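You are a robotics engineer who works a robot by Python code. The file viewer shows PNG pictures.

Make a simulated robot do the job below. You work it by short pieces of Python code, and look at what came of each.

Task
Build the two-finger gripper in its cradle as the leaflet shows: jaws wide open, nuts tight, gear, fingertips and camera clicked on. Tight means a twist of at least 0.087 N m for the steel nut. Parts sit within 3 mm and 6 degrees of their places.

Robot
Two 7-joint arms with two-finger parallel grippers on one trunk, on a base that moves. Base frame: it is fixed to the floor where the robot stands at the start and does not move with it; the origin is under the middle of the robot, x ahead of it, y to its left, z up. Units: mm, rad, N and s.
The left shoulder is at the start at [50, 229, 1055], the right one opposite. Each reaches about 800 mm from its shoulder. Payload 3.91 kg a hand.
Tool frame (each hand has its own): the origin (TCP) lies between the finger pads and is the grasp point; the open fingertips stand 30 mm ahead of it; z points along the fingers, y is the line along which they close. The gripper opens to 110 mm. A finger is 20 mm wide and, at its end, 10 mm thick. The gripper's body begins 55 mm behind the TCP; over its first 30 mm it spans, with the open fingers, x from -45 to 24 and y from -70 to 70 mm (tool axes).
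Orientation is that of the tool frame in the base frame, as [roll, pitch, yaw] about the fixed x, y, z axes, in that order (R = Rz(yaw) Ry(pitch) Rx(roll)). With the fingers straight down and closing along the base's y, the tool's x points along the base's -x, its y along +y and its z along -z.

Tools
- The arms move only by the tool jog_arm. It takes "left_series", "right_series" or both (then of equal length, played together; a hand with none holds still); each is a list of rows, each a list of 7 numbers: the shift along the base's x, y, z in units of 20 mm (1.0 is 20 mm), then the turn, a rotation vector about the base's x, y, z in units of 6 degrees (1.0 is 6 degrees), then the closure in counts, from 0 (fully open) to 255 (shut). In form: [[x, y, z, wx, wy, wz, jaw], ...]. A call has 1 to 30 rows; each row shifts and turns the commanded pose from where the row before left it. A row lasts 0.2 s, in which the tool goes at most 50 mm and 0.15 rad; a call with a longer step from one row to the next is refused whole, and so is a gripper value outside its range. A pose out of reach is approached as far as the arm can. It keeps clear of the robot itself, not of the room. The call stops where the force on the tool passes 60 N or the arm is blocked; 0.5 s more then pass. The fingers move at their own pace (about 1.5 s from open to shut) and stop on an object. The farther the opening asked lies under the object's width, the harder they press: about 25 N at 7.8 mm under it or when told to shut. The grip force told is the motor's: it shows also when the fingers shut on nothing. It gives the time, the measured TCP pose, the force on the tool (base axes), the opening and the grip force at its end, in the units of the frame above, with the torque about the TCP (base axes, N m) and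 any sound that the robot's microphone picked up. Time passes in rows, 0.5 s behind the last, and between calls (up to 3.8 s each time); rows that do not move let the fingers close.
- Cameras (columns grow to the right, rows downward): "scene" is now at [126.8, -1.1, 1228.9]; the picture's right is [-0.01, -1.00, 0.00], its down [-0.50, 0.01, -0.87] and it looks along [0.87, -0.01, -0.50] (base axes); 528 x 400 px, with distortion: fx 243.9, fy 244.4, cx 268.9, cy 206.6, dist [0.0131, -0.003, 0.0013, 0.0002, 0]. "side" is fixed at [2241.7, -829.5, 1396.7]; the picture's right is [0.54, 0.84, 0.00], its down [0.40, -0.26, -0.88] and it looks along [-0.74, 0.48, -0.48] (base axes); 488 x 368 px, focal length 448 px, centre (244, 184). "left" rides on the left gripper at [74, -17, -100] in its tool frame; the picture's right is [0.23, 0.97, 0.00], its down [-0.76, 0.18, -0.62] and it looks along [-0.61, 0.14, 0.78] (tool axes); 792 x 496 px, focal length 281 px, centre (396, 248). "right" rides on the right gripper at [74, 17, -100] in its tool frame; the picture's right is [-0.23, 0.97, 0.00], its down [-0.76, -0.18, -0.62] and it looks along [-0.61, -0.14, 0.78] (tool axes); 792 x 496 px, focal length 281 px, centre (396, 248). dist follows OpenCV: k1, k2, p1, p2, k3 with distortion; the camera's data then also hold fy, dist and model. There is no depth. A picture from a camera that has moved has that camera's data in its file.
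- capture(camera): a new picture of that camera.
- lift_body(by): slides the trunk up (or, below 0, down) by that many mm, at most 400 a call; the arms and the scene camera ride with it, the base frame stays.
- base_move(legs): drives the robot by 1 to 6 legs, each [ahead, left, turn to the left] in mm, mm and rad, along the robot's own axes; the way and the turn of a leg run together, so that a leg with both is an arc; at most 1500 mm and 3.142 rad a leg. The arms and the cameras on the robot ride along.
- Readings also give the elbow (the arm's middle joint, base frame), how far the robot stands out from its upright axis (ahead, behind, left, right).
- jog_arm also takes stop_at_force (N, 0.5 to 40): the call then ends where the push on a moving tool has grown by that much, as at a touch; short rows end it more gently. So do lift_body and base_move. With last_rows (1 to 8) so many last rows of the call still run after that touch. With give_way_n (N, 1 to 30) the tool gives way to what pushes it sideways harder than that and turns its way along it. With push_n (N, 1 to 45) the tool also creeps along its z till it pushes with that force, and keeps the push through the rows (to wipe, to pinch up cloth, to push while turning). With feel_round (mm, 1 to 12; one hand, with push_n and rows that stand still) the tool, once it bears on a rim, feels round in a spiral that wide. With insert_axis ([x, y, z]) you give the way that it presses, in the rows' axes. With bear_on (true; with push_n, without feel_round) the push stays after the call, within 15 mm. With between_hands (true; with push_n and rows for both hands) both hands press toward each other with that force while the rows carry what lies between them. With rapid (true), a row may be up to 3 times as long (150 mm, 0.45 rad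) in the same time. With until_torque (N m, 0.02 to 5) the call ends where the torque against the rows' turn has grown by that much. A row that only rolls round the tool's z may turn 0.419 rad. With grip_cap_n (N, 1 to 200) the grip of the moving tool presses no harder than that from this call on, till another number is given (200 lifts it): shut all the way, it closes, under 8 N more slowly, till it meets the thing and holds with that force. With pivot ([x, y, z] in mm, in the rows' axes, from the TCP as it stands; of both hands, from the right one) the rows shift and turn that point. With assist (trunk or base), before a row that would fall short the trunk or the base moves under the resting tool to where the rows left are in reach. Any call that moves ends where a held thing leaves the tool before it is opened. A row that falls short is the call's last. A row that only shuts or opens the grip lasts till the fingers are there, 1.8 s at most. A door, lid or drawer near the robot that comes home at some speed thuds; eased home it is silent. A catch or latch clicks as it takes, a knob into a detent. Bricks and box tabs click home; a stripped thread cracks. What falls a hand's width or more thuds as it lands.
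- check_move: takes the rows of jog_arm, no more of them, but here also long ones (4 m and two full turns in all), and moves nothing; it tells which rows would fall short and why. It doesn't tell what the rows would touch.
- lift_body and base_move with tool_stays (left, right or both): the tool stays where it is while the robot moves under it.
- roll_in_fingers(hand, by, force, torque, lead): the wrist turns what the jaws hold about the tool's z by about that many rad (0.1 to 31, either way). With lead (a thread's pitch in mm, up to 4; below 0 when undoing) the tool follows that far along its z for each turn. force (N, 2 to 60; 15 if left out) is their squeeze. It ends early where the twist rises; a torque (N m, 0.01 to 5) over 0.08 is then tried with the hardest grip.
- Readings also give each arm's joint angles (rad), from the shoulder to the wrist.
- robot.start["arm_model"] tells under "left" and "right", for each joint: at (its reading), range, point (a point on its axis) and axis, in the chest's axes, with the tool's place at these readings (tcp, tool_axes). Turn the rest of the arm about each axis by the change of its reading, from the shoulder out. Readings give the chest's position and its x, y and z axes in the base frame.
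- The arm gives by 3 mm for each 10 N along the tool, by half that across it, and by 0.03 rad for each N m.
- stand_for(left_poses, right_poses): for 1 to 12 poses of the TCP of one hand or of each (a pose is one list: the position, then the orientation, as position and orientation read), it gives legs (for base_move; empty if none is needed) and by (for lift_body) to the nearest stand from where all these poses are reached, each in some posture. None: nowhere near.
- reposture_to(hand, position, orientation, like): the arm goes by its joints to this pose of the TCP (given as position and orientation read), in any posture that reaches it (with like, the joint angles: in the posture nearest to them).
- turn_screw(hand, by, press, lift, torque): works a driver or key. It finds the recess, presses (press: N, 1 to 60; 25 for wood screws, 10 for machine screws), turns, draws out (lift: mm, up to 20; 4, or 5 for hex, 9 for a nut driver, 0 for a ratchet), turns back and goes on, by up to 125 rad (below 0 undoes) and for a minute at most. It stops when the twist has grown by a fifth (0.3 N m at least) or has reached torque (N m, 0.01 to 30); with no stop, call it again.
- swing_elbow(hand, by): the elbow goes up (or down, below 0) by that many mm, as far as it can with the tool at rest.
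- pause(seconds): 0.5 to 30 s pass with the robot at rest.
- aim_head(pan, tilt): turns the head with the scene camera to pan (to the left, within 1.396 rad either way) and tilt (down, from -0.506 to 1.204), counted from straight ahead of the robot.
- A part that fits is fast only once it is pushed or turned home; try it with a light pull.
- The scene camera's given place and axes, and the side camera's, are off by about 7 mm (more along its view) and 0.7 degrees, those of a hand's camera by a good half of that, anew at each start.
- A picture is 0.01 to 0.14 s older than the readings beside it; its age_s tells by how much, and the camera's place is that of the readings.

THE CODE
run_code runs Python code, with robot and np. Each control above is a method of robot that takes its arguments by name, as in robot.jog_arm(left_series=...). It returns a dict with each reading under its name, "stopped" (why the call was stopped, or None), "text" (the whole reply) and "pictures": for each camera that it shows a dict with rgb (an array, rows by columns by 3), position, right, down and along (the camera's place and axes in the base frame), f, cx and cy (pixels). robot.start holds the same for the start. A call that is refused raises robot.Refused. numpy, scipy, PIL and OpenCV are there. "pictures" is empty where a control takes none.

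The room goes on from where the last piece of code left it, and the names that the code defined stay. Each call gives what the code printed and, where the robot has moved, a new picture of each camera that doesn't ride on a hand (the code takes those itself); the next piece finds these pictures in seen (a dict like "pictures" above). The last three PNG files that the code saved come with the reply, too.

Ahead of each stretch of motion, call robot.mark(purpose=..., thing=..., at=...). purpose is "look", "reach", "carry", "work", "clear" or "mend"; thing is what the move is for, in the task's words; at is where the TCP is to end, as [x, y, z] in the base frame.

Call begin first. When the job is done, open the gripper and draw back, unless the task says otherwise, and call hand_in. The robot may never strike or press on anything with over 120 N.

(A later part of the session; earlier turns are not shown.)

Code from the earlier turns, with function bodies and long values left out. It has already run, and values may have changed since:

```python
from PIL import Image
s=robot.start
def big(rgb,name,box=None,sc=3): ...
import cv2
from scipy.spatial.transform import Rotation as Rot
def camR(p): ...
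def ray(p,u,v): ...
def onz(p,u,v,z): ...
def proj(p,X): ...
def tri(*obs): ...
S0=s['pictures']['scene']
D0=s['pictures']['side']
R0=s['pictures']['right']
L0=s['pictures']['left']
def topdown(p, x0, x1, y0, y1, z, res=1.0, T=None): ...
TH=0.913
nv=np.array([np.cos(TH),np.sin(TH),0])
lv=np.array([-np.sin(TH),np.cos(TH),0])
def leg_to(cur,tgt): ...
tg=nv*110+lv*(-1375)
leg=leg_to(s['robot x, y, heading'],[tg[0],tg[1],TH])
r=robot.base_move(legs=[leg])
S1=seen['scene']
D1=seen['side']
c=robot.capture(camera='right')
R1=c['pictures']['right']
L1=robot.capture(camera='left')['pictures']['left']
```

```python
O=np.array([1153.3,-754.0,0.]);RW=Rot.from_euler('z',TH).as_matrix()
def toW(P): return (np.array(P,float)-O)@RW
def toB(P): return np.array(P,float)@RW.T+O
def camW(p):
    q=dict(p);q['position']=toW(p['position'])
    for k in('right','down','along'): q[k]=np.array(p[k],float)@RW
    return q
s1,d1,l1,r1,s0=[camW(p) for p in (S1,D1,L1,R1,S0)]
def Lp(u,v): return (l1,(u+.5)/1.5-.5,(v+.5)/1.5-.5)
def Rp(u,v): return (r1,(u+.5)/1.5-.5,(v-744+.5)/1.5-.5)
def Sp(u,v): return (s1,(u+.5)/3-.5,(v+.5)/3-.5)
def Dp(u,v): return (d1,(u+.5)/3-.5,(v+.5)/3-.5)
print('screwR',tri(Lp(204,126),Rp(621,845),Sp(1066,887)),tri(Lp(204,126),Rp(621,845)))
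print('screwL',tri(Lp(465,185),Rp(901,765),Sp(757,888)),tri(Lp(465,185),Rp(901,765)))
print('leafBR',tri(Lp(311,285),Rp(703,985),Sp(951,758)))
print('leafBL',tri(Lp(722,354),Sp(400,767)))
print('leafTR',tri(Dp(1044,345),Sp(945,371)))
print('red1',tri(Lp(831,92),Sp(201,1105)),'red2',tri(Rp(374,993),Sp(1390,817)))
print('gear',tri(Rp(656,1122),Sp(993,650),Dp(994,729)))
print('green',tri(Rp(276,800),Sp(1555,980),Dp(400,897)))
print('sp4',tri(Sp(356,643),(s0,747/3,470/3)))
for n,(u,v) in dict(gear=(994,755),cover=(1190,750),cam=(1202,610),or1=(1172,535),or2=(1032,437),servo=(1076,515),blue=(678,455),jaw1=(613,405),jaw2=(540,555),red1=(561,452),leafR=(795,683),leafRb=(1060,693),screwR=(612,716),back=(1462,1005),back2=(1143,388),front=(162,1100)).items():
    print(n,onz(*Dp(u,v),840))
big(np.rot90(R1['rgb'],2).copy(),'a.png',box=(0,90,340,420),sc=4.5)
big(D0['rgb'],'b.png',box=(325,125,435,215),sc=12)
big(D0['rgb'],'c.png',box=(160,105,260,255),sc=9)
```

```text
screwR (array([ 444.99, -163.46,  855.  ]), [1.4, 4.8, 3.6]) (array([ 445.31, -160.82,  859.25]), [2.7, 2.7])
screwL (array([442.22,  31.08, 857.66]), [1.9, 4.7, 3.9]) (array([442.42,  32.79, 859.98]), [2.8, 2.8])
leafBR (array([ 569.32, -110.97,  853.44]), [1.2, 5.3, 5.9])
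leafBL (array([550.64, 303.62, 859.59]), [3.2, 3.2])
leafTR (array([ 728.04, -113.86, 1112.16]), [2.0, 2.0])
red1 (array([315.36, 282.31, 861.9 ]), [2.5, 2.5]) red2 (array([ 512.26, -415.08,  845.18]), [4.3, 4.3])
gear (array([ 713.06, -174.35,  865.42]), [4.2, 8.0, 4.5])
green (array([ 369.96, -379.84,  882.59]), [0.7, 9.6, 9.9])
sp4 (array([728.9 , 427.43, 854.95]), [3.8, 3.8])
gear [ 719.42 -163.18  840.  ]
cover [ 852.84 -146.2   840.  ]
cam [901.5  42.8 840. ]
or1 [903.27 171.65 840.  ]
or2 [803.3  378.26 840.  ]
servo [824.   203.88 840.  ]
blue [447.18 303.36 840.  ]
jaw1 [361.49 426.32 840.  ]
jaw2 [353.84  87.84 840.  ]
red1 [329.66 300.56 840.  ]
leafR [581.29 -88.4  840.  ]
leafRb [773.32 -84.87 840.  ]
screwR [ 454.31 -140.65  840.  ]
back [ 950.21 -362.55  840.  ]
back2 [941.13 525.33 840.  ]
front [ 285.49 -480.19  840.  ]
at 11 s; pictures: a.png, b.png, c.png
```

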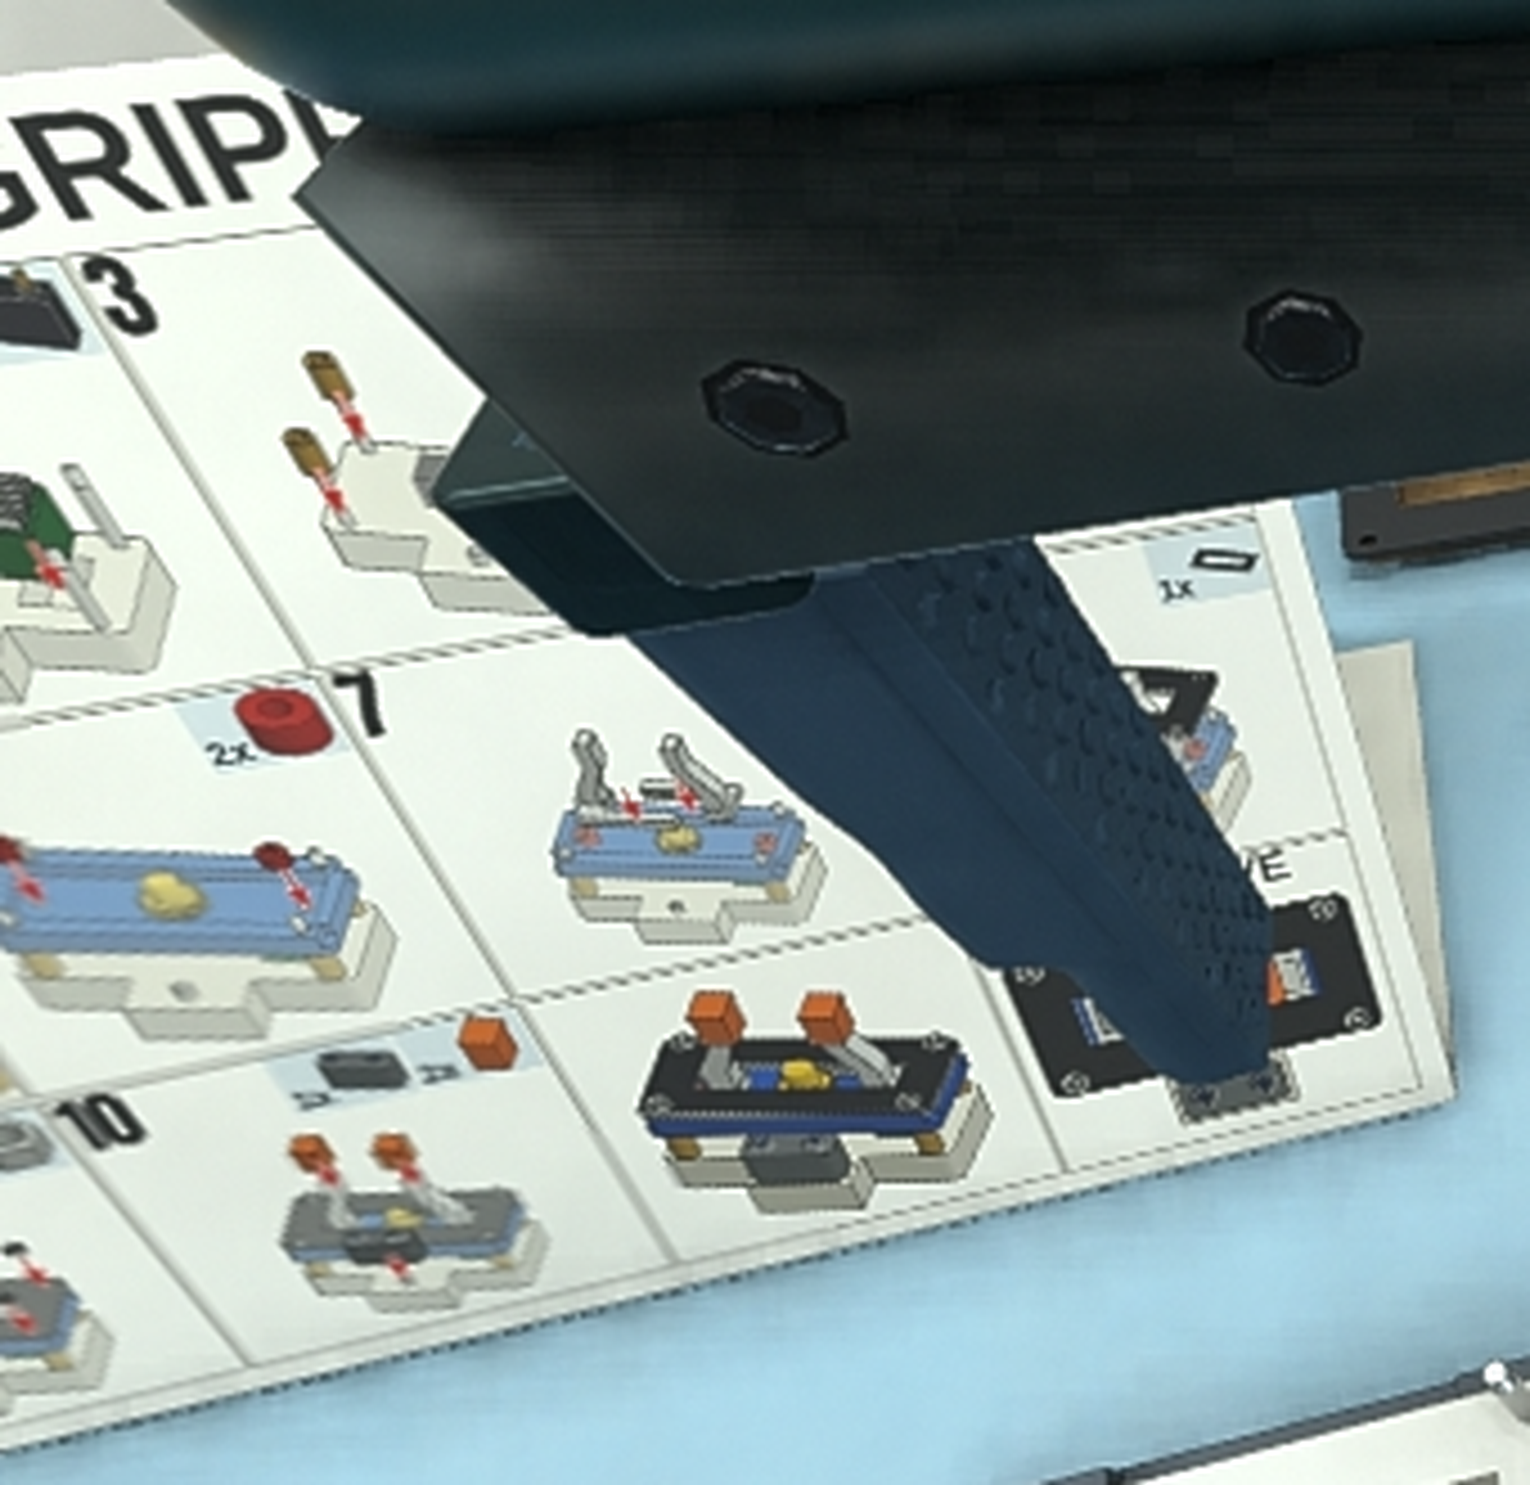

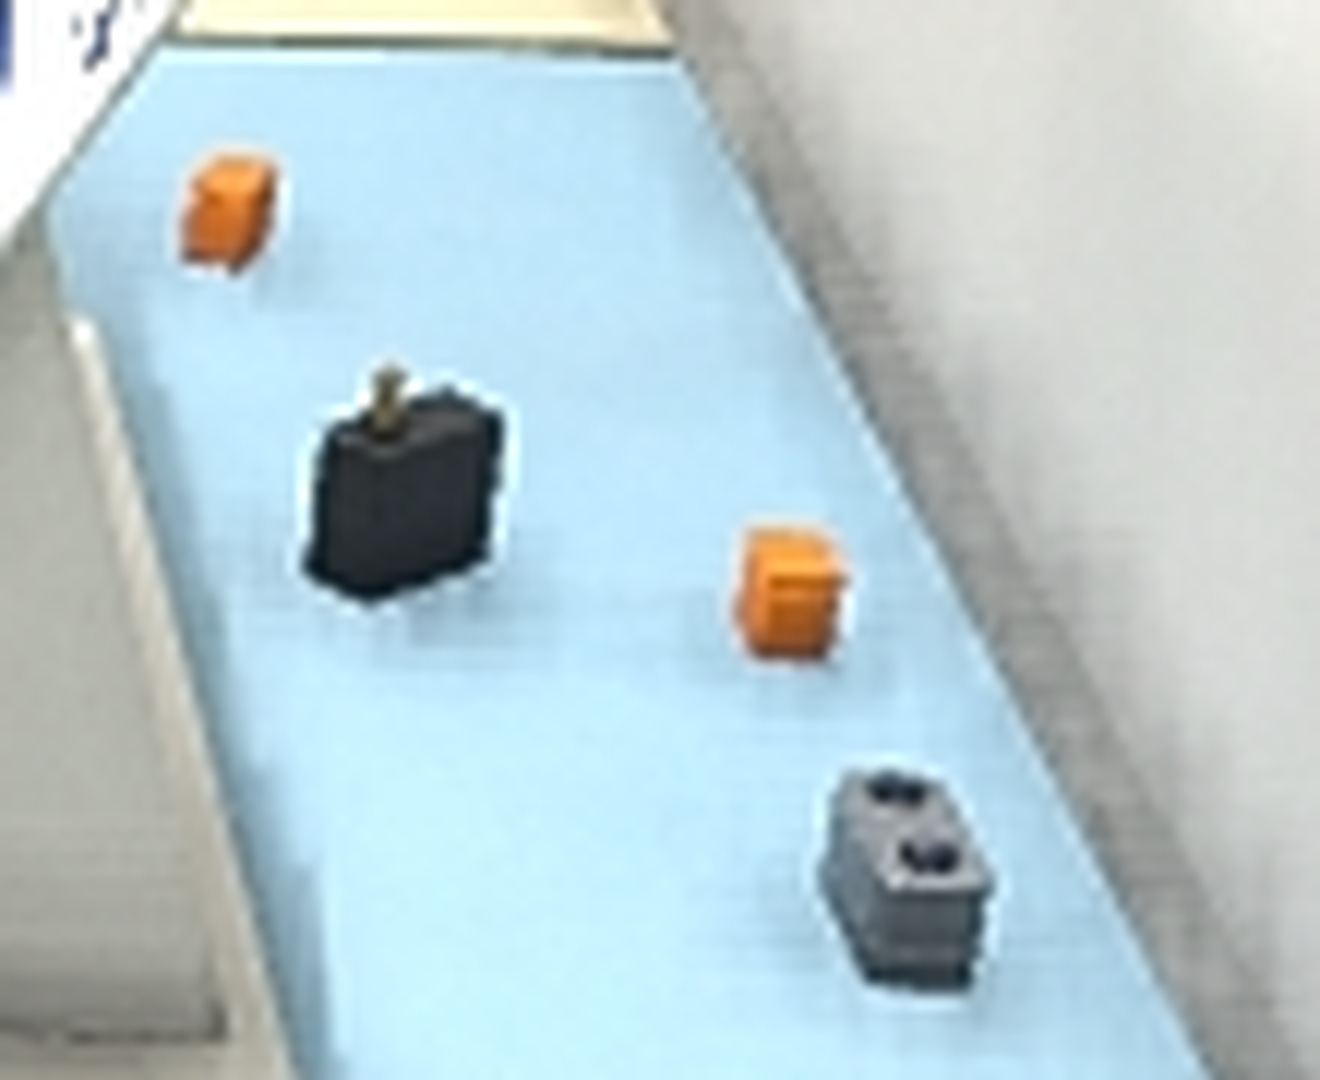

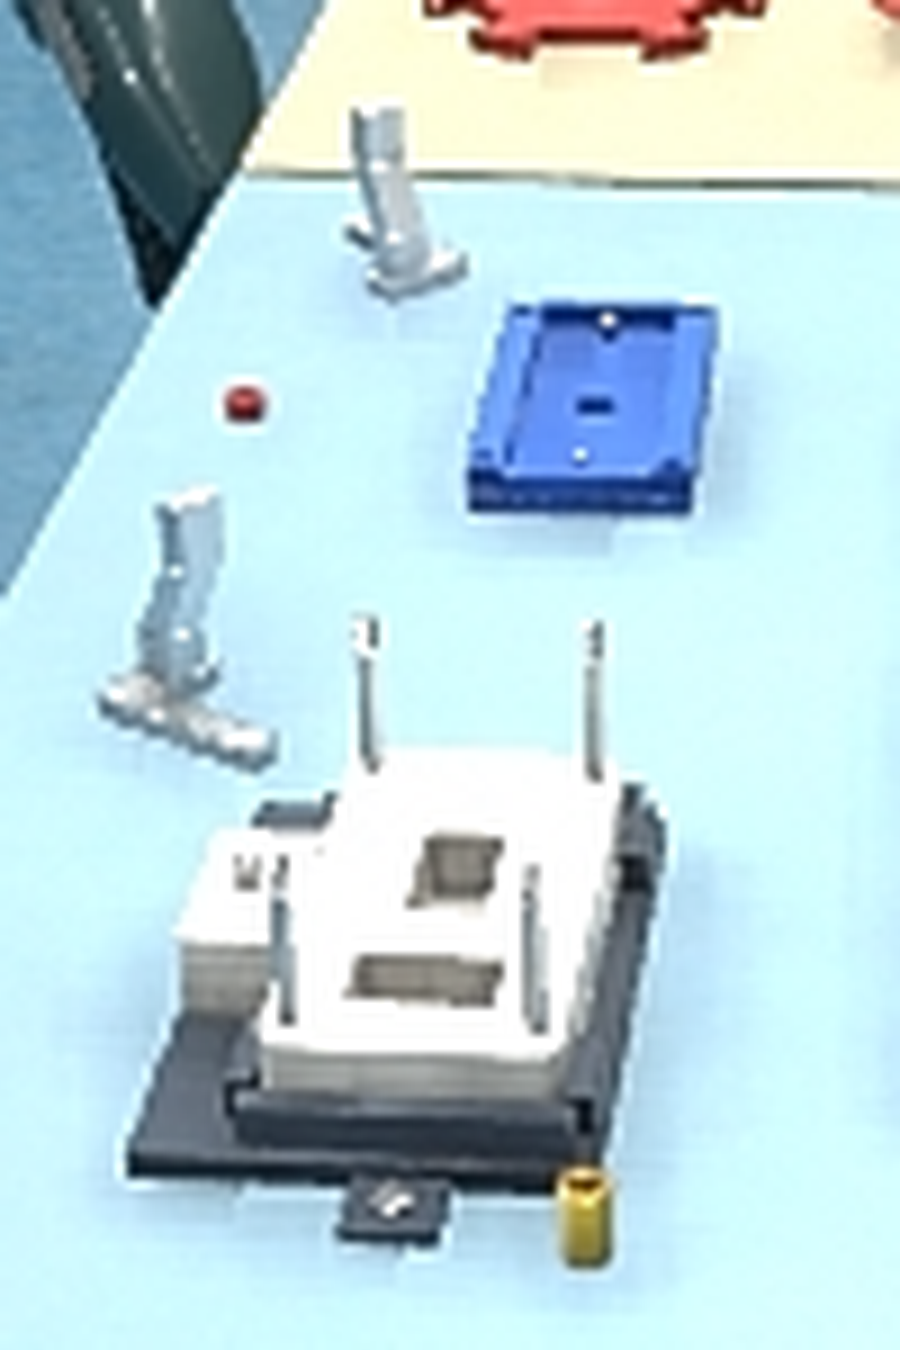

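```python
print(r['cut short'])
from scipy.spatial.transform import Slerp
ST=dict(r)   # last readings
LOG=[]
def upd(r):
    global ST
    if 'left_position' in r: ST=dict(r); LOG.append({k:v for k,v in r.items() if k!='pictures'})
    return r
def pose(h,st=None):
    st=st or ST
    return toW(st[h+'_position']), RW.T@Rot.from_euler('xyz',st[h+'_orientation']).as_matrix()
DOWN=np.diag([-1.,1,-1])
def ori(yaw=0,pitch=0,roll=0):
    # degrees; pitch>0: fingers lean forward (away from the camera side); roll>0: fingers lean to tool +y
    return Rot.from_euler('z',yaw,degrees=True).as_matrix()@Rot.from_euler('y',-pitch,degrees=True).as_matrix()@Rot.from_euler('x',roll,degrees=True).as_matrix()@DOWN
def ypr(R):
    a=Rot.from_matrix(R@DOWN).as_euler('ZYX',degrees=True); return np.array([a[0],-a[1],a[2]])
def poseB(p,R): return [float(v) for v in toB(p)]+[float(v) for v in Rot.from_matrix(RW@R).as_euler('xyz')]
def jaw(w): return float(np.clip(255*(1-w/110.),0,255))
def baseW(st=None):
    st=st or ST; x,y,h=st['robot x, y, heading']; p=toW([x,y,0]); return np.array([p[0],p[1],h-TH])
def after_legs(legs,cur=None):
    x,y,h=baseW() if cur is None else cur
    for a,b,th in legs:
        V=np.eye(2) if abs(th)<1e-6 else np.array([[np.sin(th),-(1-np.cos(th))],[1-np.cos(th),np.sin(th)]])/th
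        d=np.array([[np.cos(h),-np.sin(h)],[np.sin(h),np.cos(h)]])@V@np.array([a,b]); x+=d[0];y+=d[1];h+=th
    return np.array([x,y,h])
for h,p,R in [('left',(812,180,900),ori(0)),('left',(812,180,900),ori(-60)),('left',(812,180,900),ori(-60,30)),('left',(890,148,890),ori(-60)),('left',(890,148,890),ori(-60,30)),('right',(890,20,890),ori(0)),('right',(890,20,890),ori(60,30)),('right',(840,-165,890),ori(0)),('left',(729,427,885),ori(0)),('right',(712,-175,885),ori(0))]:
    try:
        q=robot.stand_for(**{h+'_poses':[poseB(p,R)]})
        print(h,p,ypr(R),q['text'].replace('\n',' | '), after_legs(q['legs']) if q.get('legs') is not None else None)
    except robot.Refused as e: print('ref',e)
```

```text
leg 1
left (812, 180, 900) [ 0. -0.  0.] legs: [[75.0, 75.0, 0.0], [0.0, 0.0, -1.047]] | by: -100.0 [75.07 74.92 -1.05]
left (812, 180, 900) [-60.  -0.   0.] legs: [[75.0, 75.0, 0.0], [0.0, 0.0, -1.047]] | by: -100.0 [75.07 74.92 -1.05]
left (812, 180, 900) [-60.  30.   0.] legs: [[75.0, 75.0, 0.0], [0.0, 0.0, -1.047]] | by: -100.0 [75.07 74.92 -1.05]
left (890, 148, 890) [-60.  -0.   0.] legs: None | by: None None
left (890, 148, 890) [-60.  30.   0.] legs: [[75.0, 75.0, 0.0], [0.0, 0.0, -1.047]] | by: -100.0 [75.07 74.92 -1.05]
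right (890, 20, 890) [ 0. -0.  0.] legs: None | by: None None
right (890, 20, 890) [60. 30.  0.] legs: [[75.0, 0.0, 0.0], [0.0, 0.0, 1.047]] | by: -100.0 [75.   -0.07  1.05]
right (840, -165, 890) [ 0. -0.  0.] legs: [[75.0, -75.0, 0.0], [0.0, 0.0, 1.047]] | by: -100.0 [ 74.92 -75.07   1.05]
left (729, 427, 885) [ 0. -0.  0.] legs: [[75.0, 225.0, 0.0], [0.0, 0.0, -0.524]] | by: 0.0 [ 75.22 224.92  -0.53]
right (712, -175, 885) [ 0. -0.  0.] legs: [[75.0, 0.0, 0.0], [0.0, 0.0, 0.524]] | by: 0.0 [75.   -0.07  0.52]
at 11 s; pictures: scene, side
```

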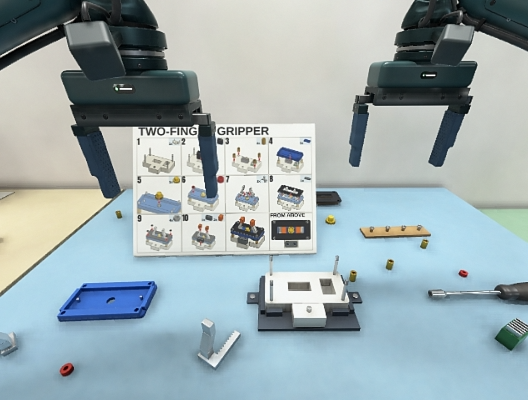

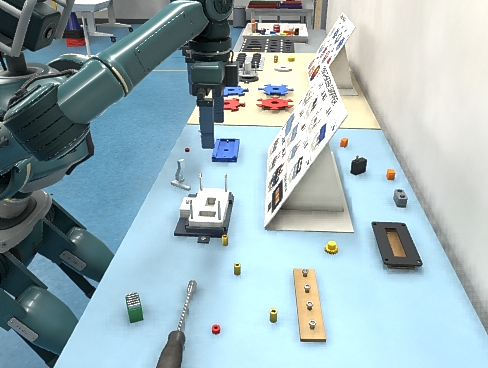

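```python
PICS=[]
def cap(h,tag=''):
    c=robot.capture(camera=h);p=camW(c['pictures'][h]);p['tag']=tag;p['cam']=h
    if h in('left','right'): p['tp'],p['tR']=pose(h);p['w']=ST[h+'_gripper_width'];p['q']=ST[h+'_joint angles']
    p['base']=baseW();p['id']=len(PICS);PICS.append(p);return p
for p,h in((l1,'left'),(r1,'right')):
    p['cam']=h;p['tp'],p['tR']=pose(h);p['w']=110;p['id']=len(PICS);p['tag']='first';p['base']=baseW();p['q']=ST[h+'_joint angles'];PICS.append(p)
def dense(p0,R0,j0,wps,blend=40):
    P=[np.array(p0,float)];Rs=[Rot.from_matrix(R0)];J=[j0]
    for w in wps:
        P.append(P[-1] if w[0] is None else np.array(w[0],float))
        Rs.append(Rs[-1] if len(w)<2 or w[1] is None else Rot.from_matrix(w[1]))
        J.append(J[-1] if len(w)<3 or w[2] is None else jaw(w[2]))
    P=np.array(P);n=len(P)-1
    L=np.array([max(np.linalg.norm(P[i+1]-P[i]),300*(Rs[i+1]*Rs[i].inv()).magnitude(),1e-3) for i in range(n)])
    S=np.r_[0,np.cumsum(L)];sl=Slerp(S,Rot.concatenate(Rs))
    def lin(t):
        t=min(max(t,0),S[-1]);return np.array([np.interp(t,S,P[:,k]) for k in range(3)]),sl(t)
    def f(t):
        for i in range(1,n):
            b=min(blend,L[i-1]/2,L[i]/2)
            if abs(t-S[i])<b:
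                u=(t-S[i]+b)/(2*b);pa,Ra=lin(S[i]-b);pb,Rb=lin(S[i]+b)
                m1=Slerp([0,1],Rot.concatenate([Ra,Rs[i]]))(u);m2=Slerp([0,1],Rot.concatenate([Rs[i],Rb]))(u)
                return (1-u)**2*pa+2*u*(1-u)*P[i]+u*u*pb,Slerp([0,1],Rot.concatenate([m1,m2]))(u),np.interp(t,S,J)
        p,R=lin(t);return p,R,np.interp(t,S,J)
    return f,S[-1]
def profile(n):
    k=min(3,n//3)
    v=np.ones(n)
    for i in range(k): v[i]=v[n-1-i]=(i+1)/(k+1)
    return np.cumsum(v)/v.sum(),1/v.sum()
JAW={'left':0.,'right':0.};CMD={}
def need(h,wps,step=40,blend=40,start=None):
    p0,R0=start or pose(h);f,T=dense(p0,R0,JAW[h],wps,blend);n=1
    while profile(n)[1]*T>step: n+=1
    return n
def mkrows(h,wps,n,blend=40,start=None):
    p0,R0=start or pose(h);f,T=dense(p0,R0,JAW[h],wps,blend)
    rows=[];pp,Rp_=np.array(p0),Rot.from_matrix(R0);path=[]
    for u in profile(n)[0]:
        p,R,j=f(u*T)
        rows.append([float(v) for v in RW@(p-pp)/20]+[float(v) for v in RW@(R*Rp_.inv()).as_rotvec()/np.radians(6)]+[float(np.clip(j,0,255))])
        pp,Rp_=p,R;path.append((p,R.as_matrix()))
    return rows,path
def show(r,hs=('left','right')):
    for h in hs:
        p,R=pose(h)
        print(h,'pos',p.round(1),'ypr',ypr(R).round(2),'F',(np.array(r[h+'_contact_force'])@RW).round(1),'T',(np.array(r[h+'_torque'])@RW).round(2),'w',r[h+'_gripper_width'],'gf',r[h+'_gripper_force'],'elb',toW(r[h+'_elbow']).round(0),'q',r[h+'_joint angles'])
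    std=('stopped','text','time','pictures','trunk travel left (down, up)','robot x, y, heading','stands out','chest position','chest axes','head pan, tilt')
    ex={k:v for k,v in r.items() if k not in std and not any(k==a+'_'+b for a in('left','right') for b in('position','orientation','contact_force','torque','gripper_width','gripper_force','joint angles','elbow'))}
    print('t',r['time'],'stopped',r['stopped'],'base',baseW().round(3),'chest z',r['chest position'][2],ex)
def plan(left=None,right=None,step=40,blend=40,n=None,start={}):
    W_={h:w for h,w in(('left',left),('right',right)) if w}
    n=n or max(need(h,w,step,blend,start.get(h)) for h,w in W_.items())
    return {h:mkrows(h,w,n,blend,start.get(h)) for h,w in W_.items()},n
def check(left=None,right=None,step=40,blend=40,n=None):
    pl,n=plan(left,right,step,blend,n)
    if n>30: pl,n=plan(left,right,step,blend,30)
    c=robot.check_move(**{h+'_series':v[0] for h,v in pl.items()});print(n,'rows:',c['text'][:900]);return c
def go(left=None,right=None,step=40,blend=40,n=None,hold=0,quiet=False,start={},**kw):
    pl,n=plan(left,right,step,blend,n,start)
    rows={h:v[0]+[[0]*6+[v[0][-1][6]]]*hold for h,v in pl.items()};N=n+hold
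    for i in range(0,N,30):
        r=upd(robot.jog_arm(**{h+'_series':v[i:i+30] for h,v in rows.items()},**kw))
        for h in rows: JAW[h]=rows[h][min(i+29,N-1)][6]
        if r['stopped']: break
    for h in pl: CMD[h]=pl[h][1][-1]
    if not quiet or r['stopped']: show(r,list(pl))
    return r
def mark(purpose,thing,at): robot.mark(purpose=purpose,thing=thing,at=[round(float(v),1) for v in toB(at)])
def view(p,name='a.png',box=None,sc=2,flip=None):
    im=Image.fromarray(p['rgb'])
    if box: im=im.crop(box)
    im=im.resize((int(im.width*sc),int(im.height*sc)),Image.LANCZOS)
    if flip: im=im.rotate(180)
    im.save(name)
w=[((575,120,1075),ori(0,35))]
check(left=w)
```

```text
7 rows: every row is in reach
at 11 s; pictures: scene, side
```

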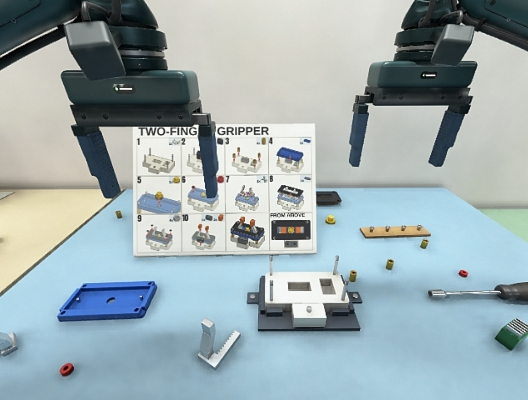

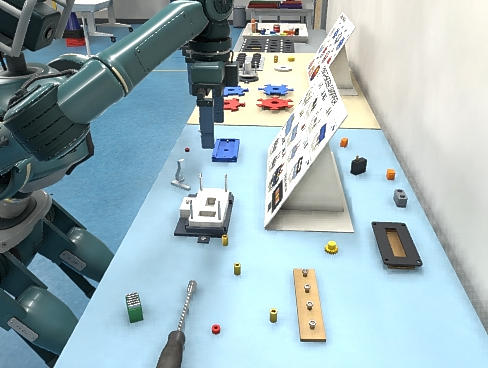

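```python
from PIL import ImageDraw
HC={}
for h,p in(('left',l1),('right',r1)):
    HC[h]=(p['tR'].T@(p['position']-p['tp']),p['tR'].T@camR(p));print(h,HC[h])
def vcam(h,tp,tR):
    t,Rc=HC[h];R=tR@Rc
    return dict(position=np.array(tp)+tR@t,right=R[:,0],down=R[:,1],along=R[:,2],f=280.8,cx=396,cy=248)
BL=np.array([553,303,852.]);BR=np.array([565,-112,852.]);UP=np.array([163,3,260.])
def leaf(u,v): return BL+(BR-BL)*u+UP*v
ims=[]
for tp,R in [((575,120,1075),ori(0,35)),((575,120,1040),ori(10,35)),((560,100,1040),ori(10,40)),((590,110,1010),ori(10,45))]:
    vc=vcam('left',tp,R);im=Image.fromarray(l1['rgb']).copy();d=ImageDraw.Draw(im)
    for u in np.linspace(.02,.98,5): d.line([tuple(x) for x in proj(vc,[leaf(u,.02),leaf(u,.88)])],fill='red',width=2)
    for v in np.linspace(.02,.88,4): d.line([tuple(x) for x in proj(vc,[leaf(.02,v),leaf(.98,v)])],fill='red',width=2)
    ims.append(np.array(im))
Image.fromarray(np.vstack([np.hstack(ims[:2]),np.hstack(ims[2:])])).save('a.png')
```

```text
left (array([  73.69,  -17.08, -100.89]), array([[ 0.23, -0.76, -0.61],
       [ 0.97,  0.18,  0.14],
       [ 0.  , -0.62,  0.78]]))
right (array([  74.23,   16.52, -102.23]), array([[-0.23, -0.76, -0.61],
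       [ 0.97, -0.18, -0.14],
       [-0.  , -0.62,  0.78]]))
at 11 s; pictures: a.png
```

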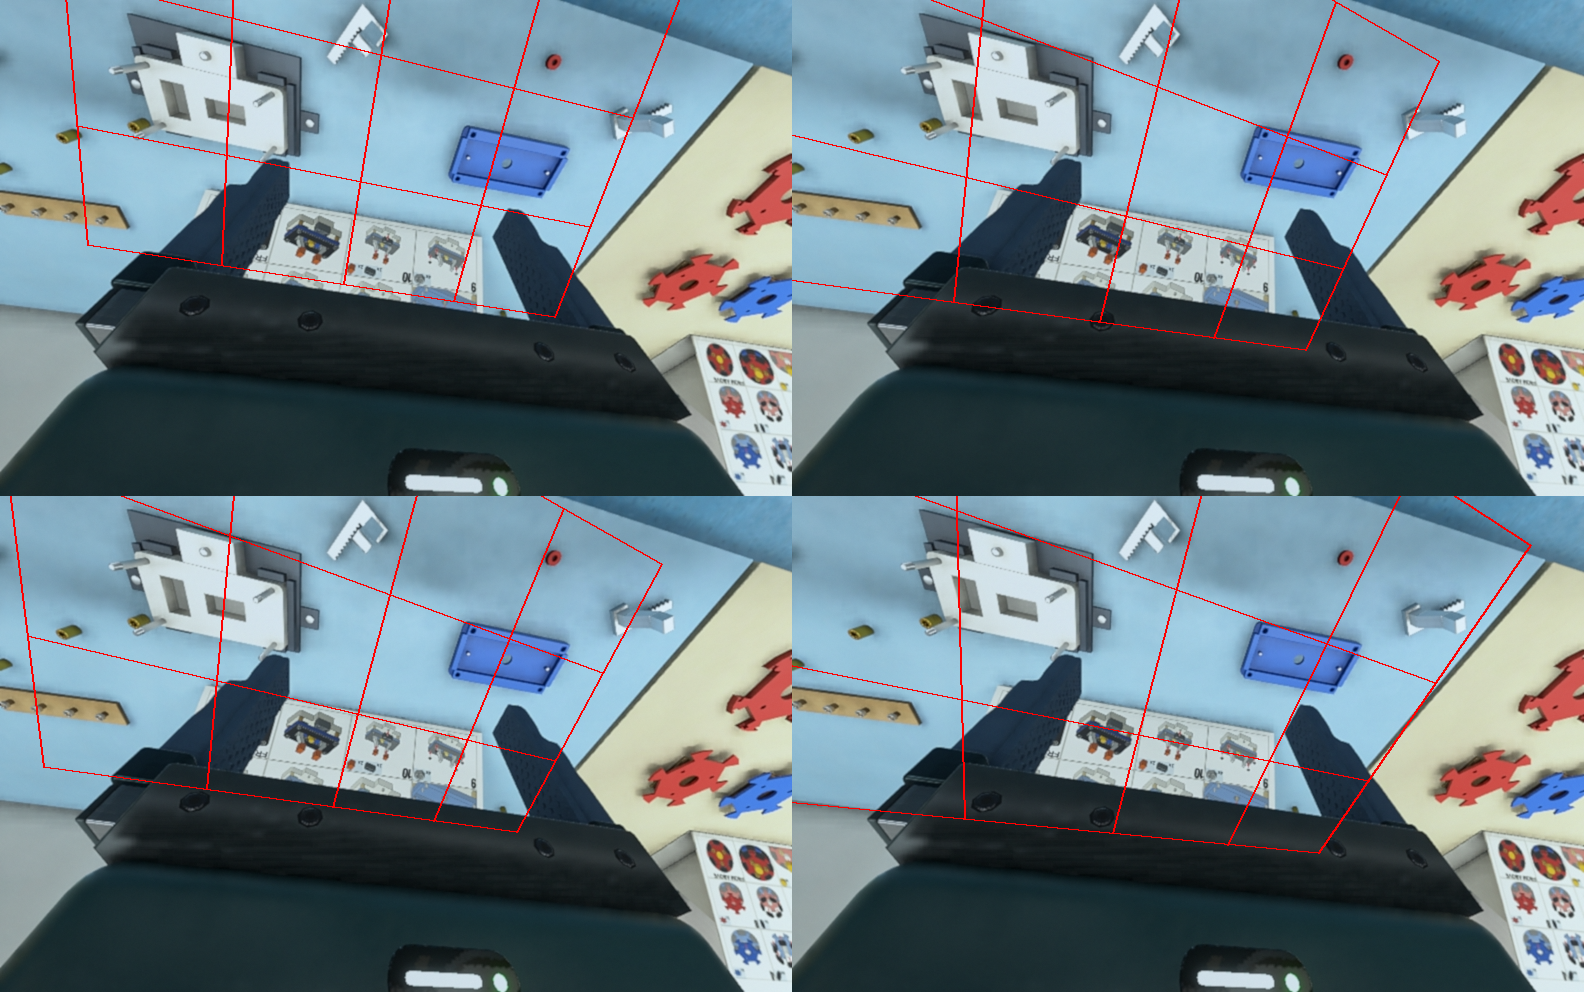

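```python
mark('look','leaflet',(598,110,1075))
r=go(left=[((598,110,1075),ori(0,38))])
p=cap('left','leaflet')
def rect_leaf(p,sc=4):
    us=np.linspace(0,1,int(415*sc));vs=np.linspace(1,0,int(307*sc))
    U,V=np.meshgrid(us,vs);P=BL+(BR-BL)*U[...,None]+UP*V[...,None]
    uv=proj(p,P.reshape(-1,3)).reshape(len(vs),len(us),2).astype(np.float32)
    return cv2.remap(p['rgb'],uv[...,0],uv[...,1],cv2.INTER_LANCZOS4)
Image.fromarray(rect_leaf(p)).save('a.png');view(p,'b.png',sc=2,flip=True)
print(p['tR'].T@(p['position']-p['tp']))
```

```text
left pos [ 598.5  108.3 1075.5] ypr [-0.08 37.7   0.32] F [-0.6  0.2  0.8] T [ 0.   -0.04 -0.03] w 110.3 gf 0.1 elb [ 309.  346. 1174.] q [2.007, 0.463, -1.655, 1.468, -1.756, 1.372, -2.114]
t 13.0 stopped None base [-0.08 -0.06 -0.  ] chest z 1054.7 {"left joints allow a turn about the tool's z of": [0.873, -5.236]}
[  74.63  -15.21 -100.74]
at 13 s; pictures: scene, side, a.png, b.png
```

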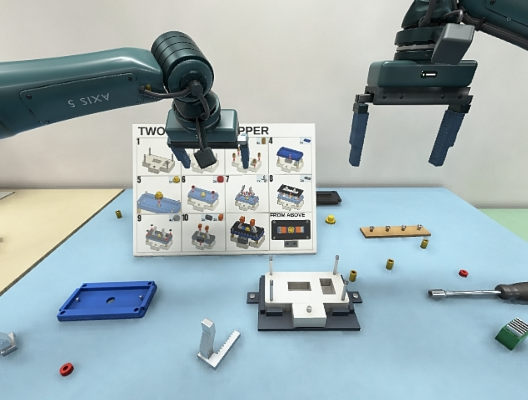

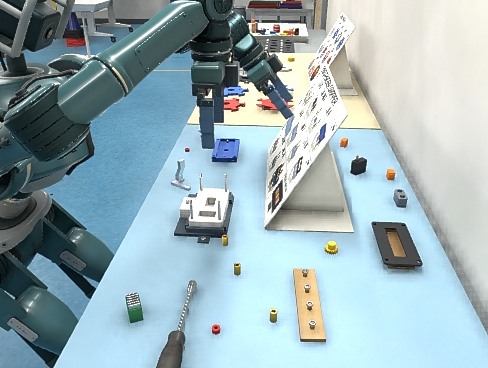

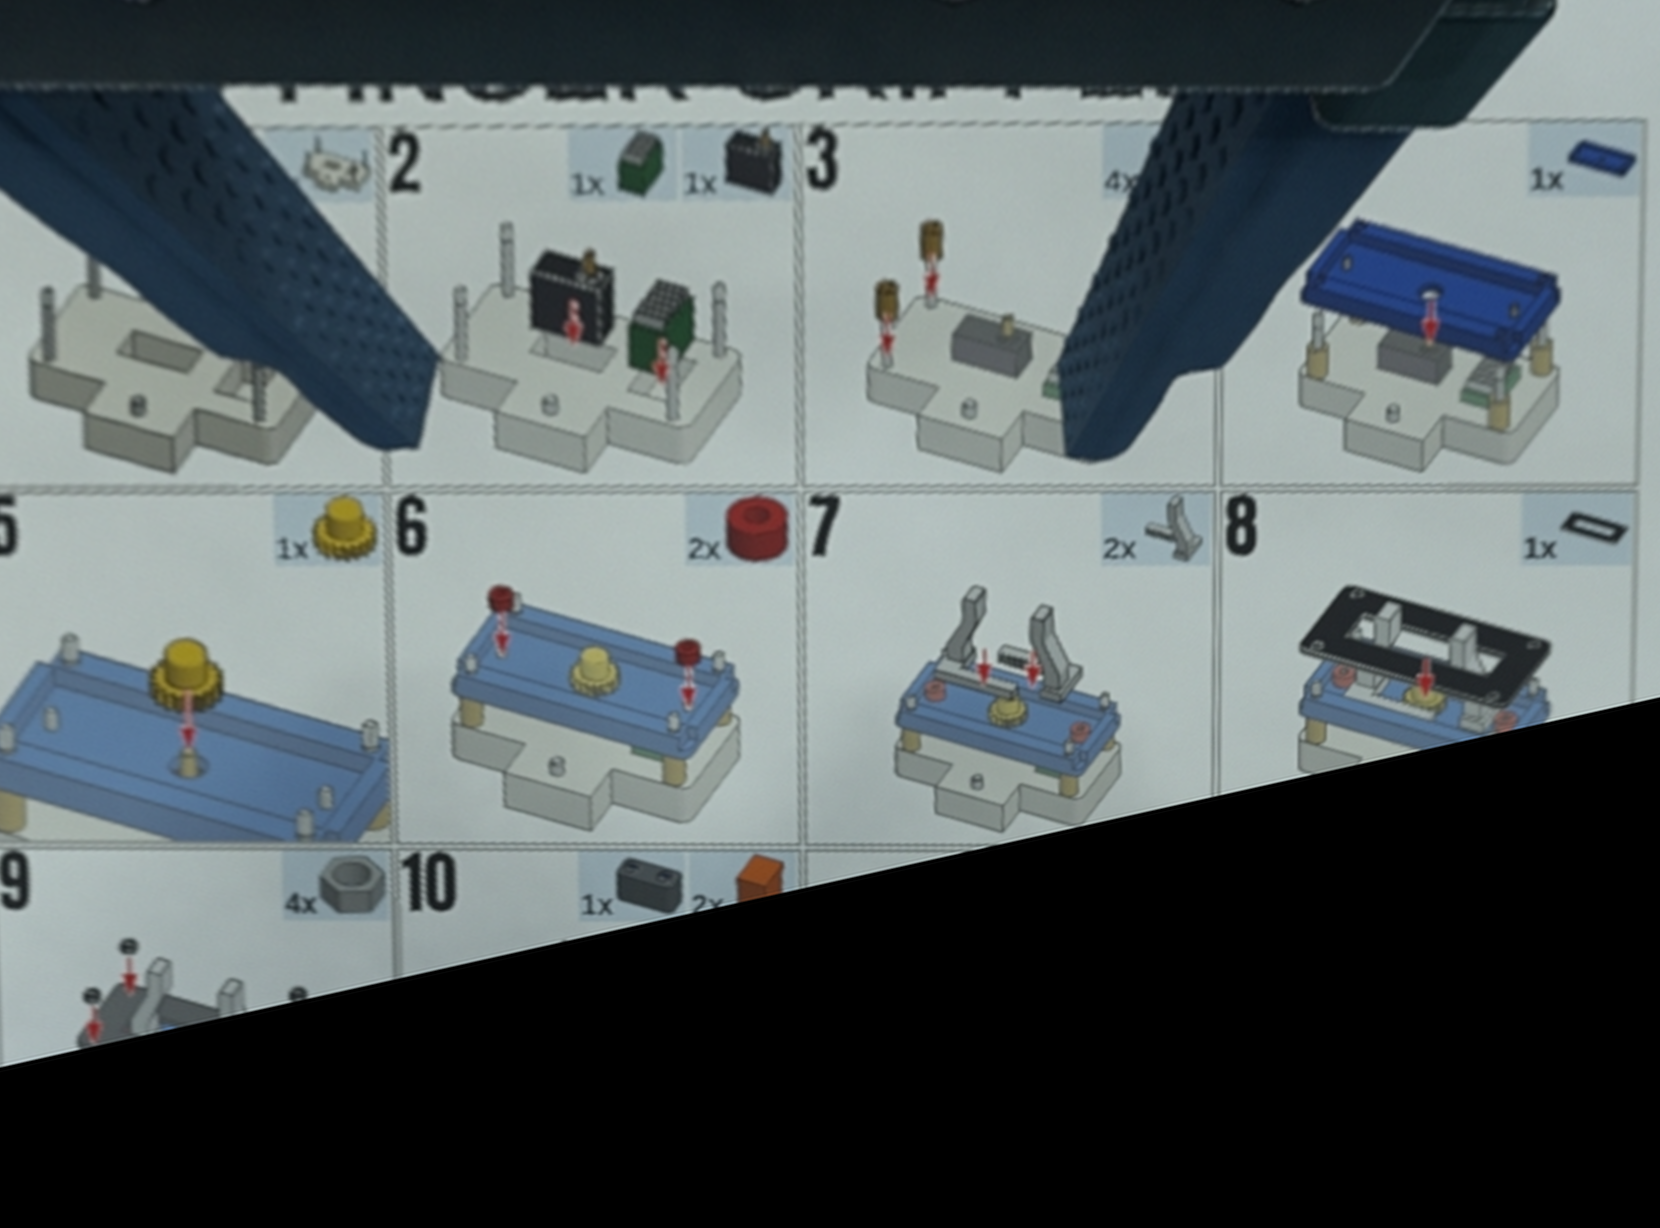

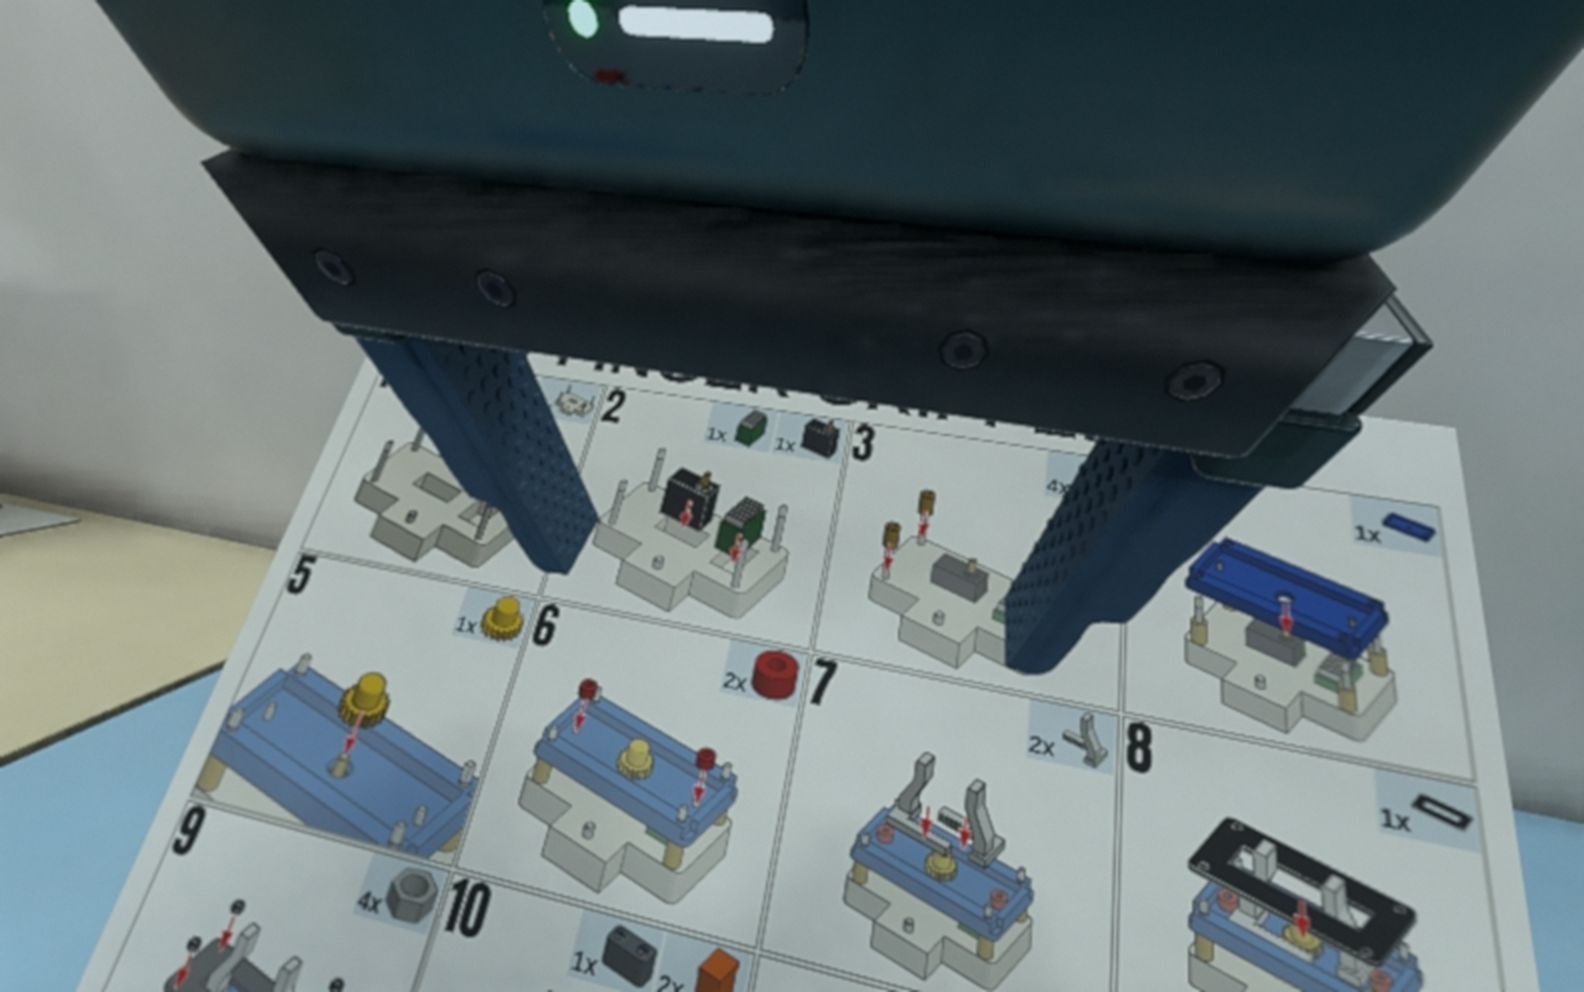

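```python
from scipy.optimize import least_squares
AM=robot.start['arm_model']
def fk(h,q,base=None,cz=None,full=False):
    m=AM[h];R=np.eye(3);t=np.zeros(3);pts=[]
    for i in range(7):
        a=np.array(m['axis'][i]);a=a/np.linalg.norm(a);p=np.array(m['point'][i]);pts.append(R@p+t)
        Ri=Rot.from_rotvec(a*(q[i]-m['at'][i])).as_matrix()
        t=R@(p-Ri@p)+t;R=R@Ri
    tcp=R@np.array(m['tcp'])+t;Rt=R@np.array(m['tool_axes']).T
    b=baseW() if base is None else base;cz=ST['chest position'][2] if cz is None else cz
    Rb=Rot.from_euler('z',b[2]).as_matrix();tb=np.array([b[0],b[1],cz])
    if full: return Rb@tcp+tb,Rb@Rt,np.array(pts)@Rb.T+tb
    return Rb@tcp+tb,Rb@Rt
for h in('left','right'):
    a=fk(h,ST[h+'_joint angles'],full=True);print(a[0],ypr(a[1]),a[2][3],a[2][5],pose(h)[0])
def ik(h,p,R,q0,base=None,cz=None,elb=None,wq=0.5):
    rg=np.array(AM[h]['range']);q0=np.clip(q0,rg[:,0]+.011,rg[:,1]-.011)
    def res(q):
        t,Rt,pts=fk(h,q,base,cz,True)
        e=[t-p,200*Rot.from_matrix(Rt@R.T).as_rotvec(),wq*(q-q0)]
        if elb is not None: e.append([0.02*(pts[3][2]-elb)])
        return np.concatenate(e)
    s_=least_squares(res,q0,bounds=(rg[:,0]+.01,rg[:,1]-.01));return s_.x,np.linalg.norm(s_.fun[:6])
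# leaflet corners from the hand pictures
p=PICS[-1]
def Fp(p,u,v,sc=2): return (p,792-(u+.5)/sc-.5,496-(v+.5)/sc-.5)
s2=camW(seen['scene'])
print('TR',tri(Fp(p,1455,427),Sp(945,371),Dp(1044,345)))
for n,a,b in[('g1',Fp(p,454,868),Lp(618,411)),('g2',Fp(p,193,802),Lp(716,423))]: print(n,tri(a,b))
print('g',tri(Fp(p,757,955),Rp(1021,1021)),tri(Fp(p,812,652),Rp(1070,1106)))
big(S0['rgb'],'a.png',box=(215,80,400,185),sc=8)
big(D0['rgb'],'b.png',box=(255,0,400,240),sc=5)
print([ (n,onz(s0,u,v,850)) for n,(u,v) in dict(a=(500/3,581/3),b=(0,770/3),c=(790/3,459/3),d=(884/3,476/3)).items()])
print(tri((s0,(395)/3,380/3),(s0,0,0)) if 0 else '', tri((s0,807/3,291/3),Sp(399,373)))
```

```text
[ 597.91  108.   1076.3 ] [-0.42 37.8   0.4 ] [ 310.42  349.3  1174.1 ] [ 481.41  107.47 1226.39] [ 598.47  108.29 1075.5 ]
[ 479.58 -189.01 1131.21] [-0.13  0.06  0.04] [ 288.06 -378.18 1186.81] [ 479.34 -189.08 1321.21] [ 481.06 -188.4  1129.9 ]
TR (array([ 727.88, -113.99, 1113.19]), [1.8, 3.0, 1.2])
g1 (array([606.08, 205.73, 923.49]), [6.7, 6.7])
g2 (array([602.73, 309.05, 920.94]), [7.4, 7.4])
g (array([606.21, 102.6 , 944.63]), [5.6, 5.6]) (array([ 645.86,  102.5 , 1010.65]), [3.6, 3.6])
[('a', array([696.46, 888.74, 850.  ])), ('b', array([ 716.92, 1298.82,  850.  ])), ('c', array([710.54, 337.19, 850.  ])), ('d', array([539.54, 315.83, 850.  ]))]
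 (array([ 702.06,  302.65, 1109.12]), [4.7, 4.7])
at 13 s; pictures: a.png, b.png
```

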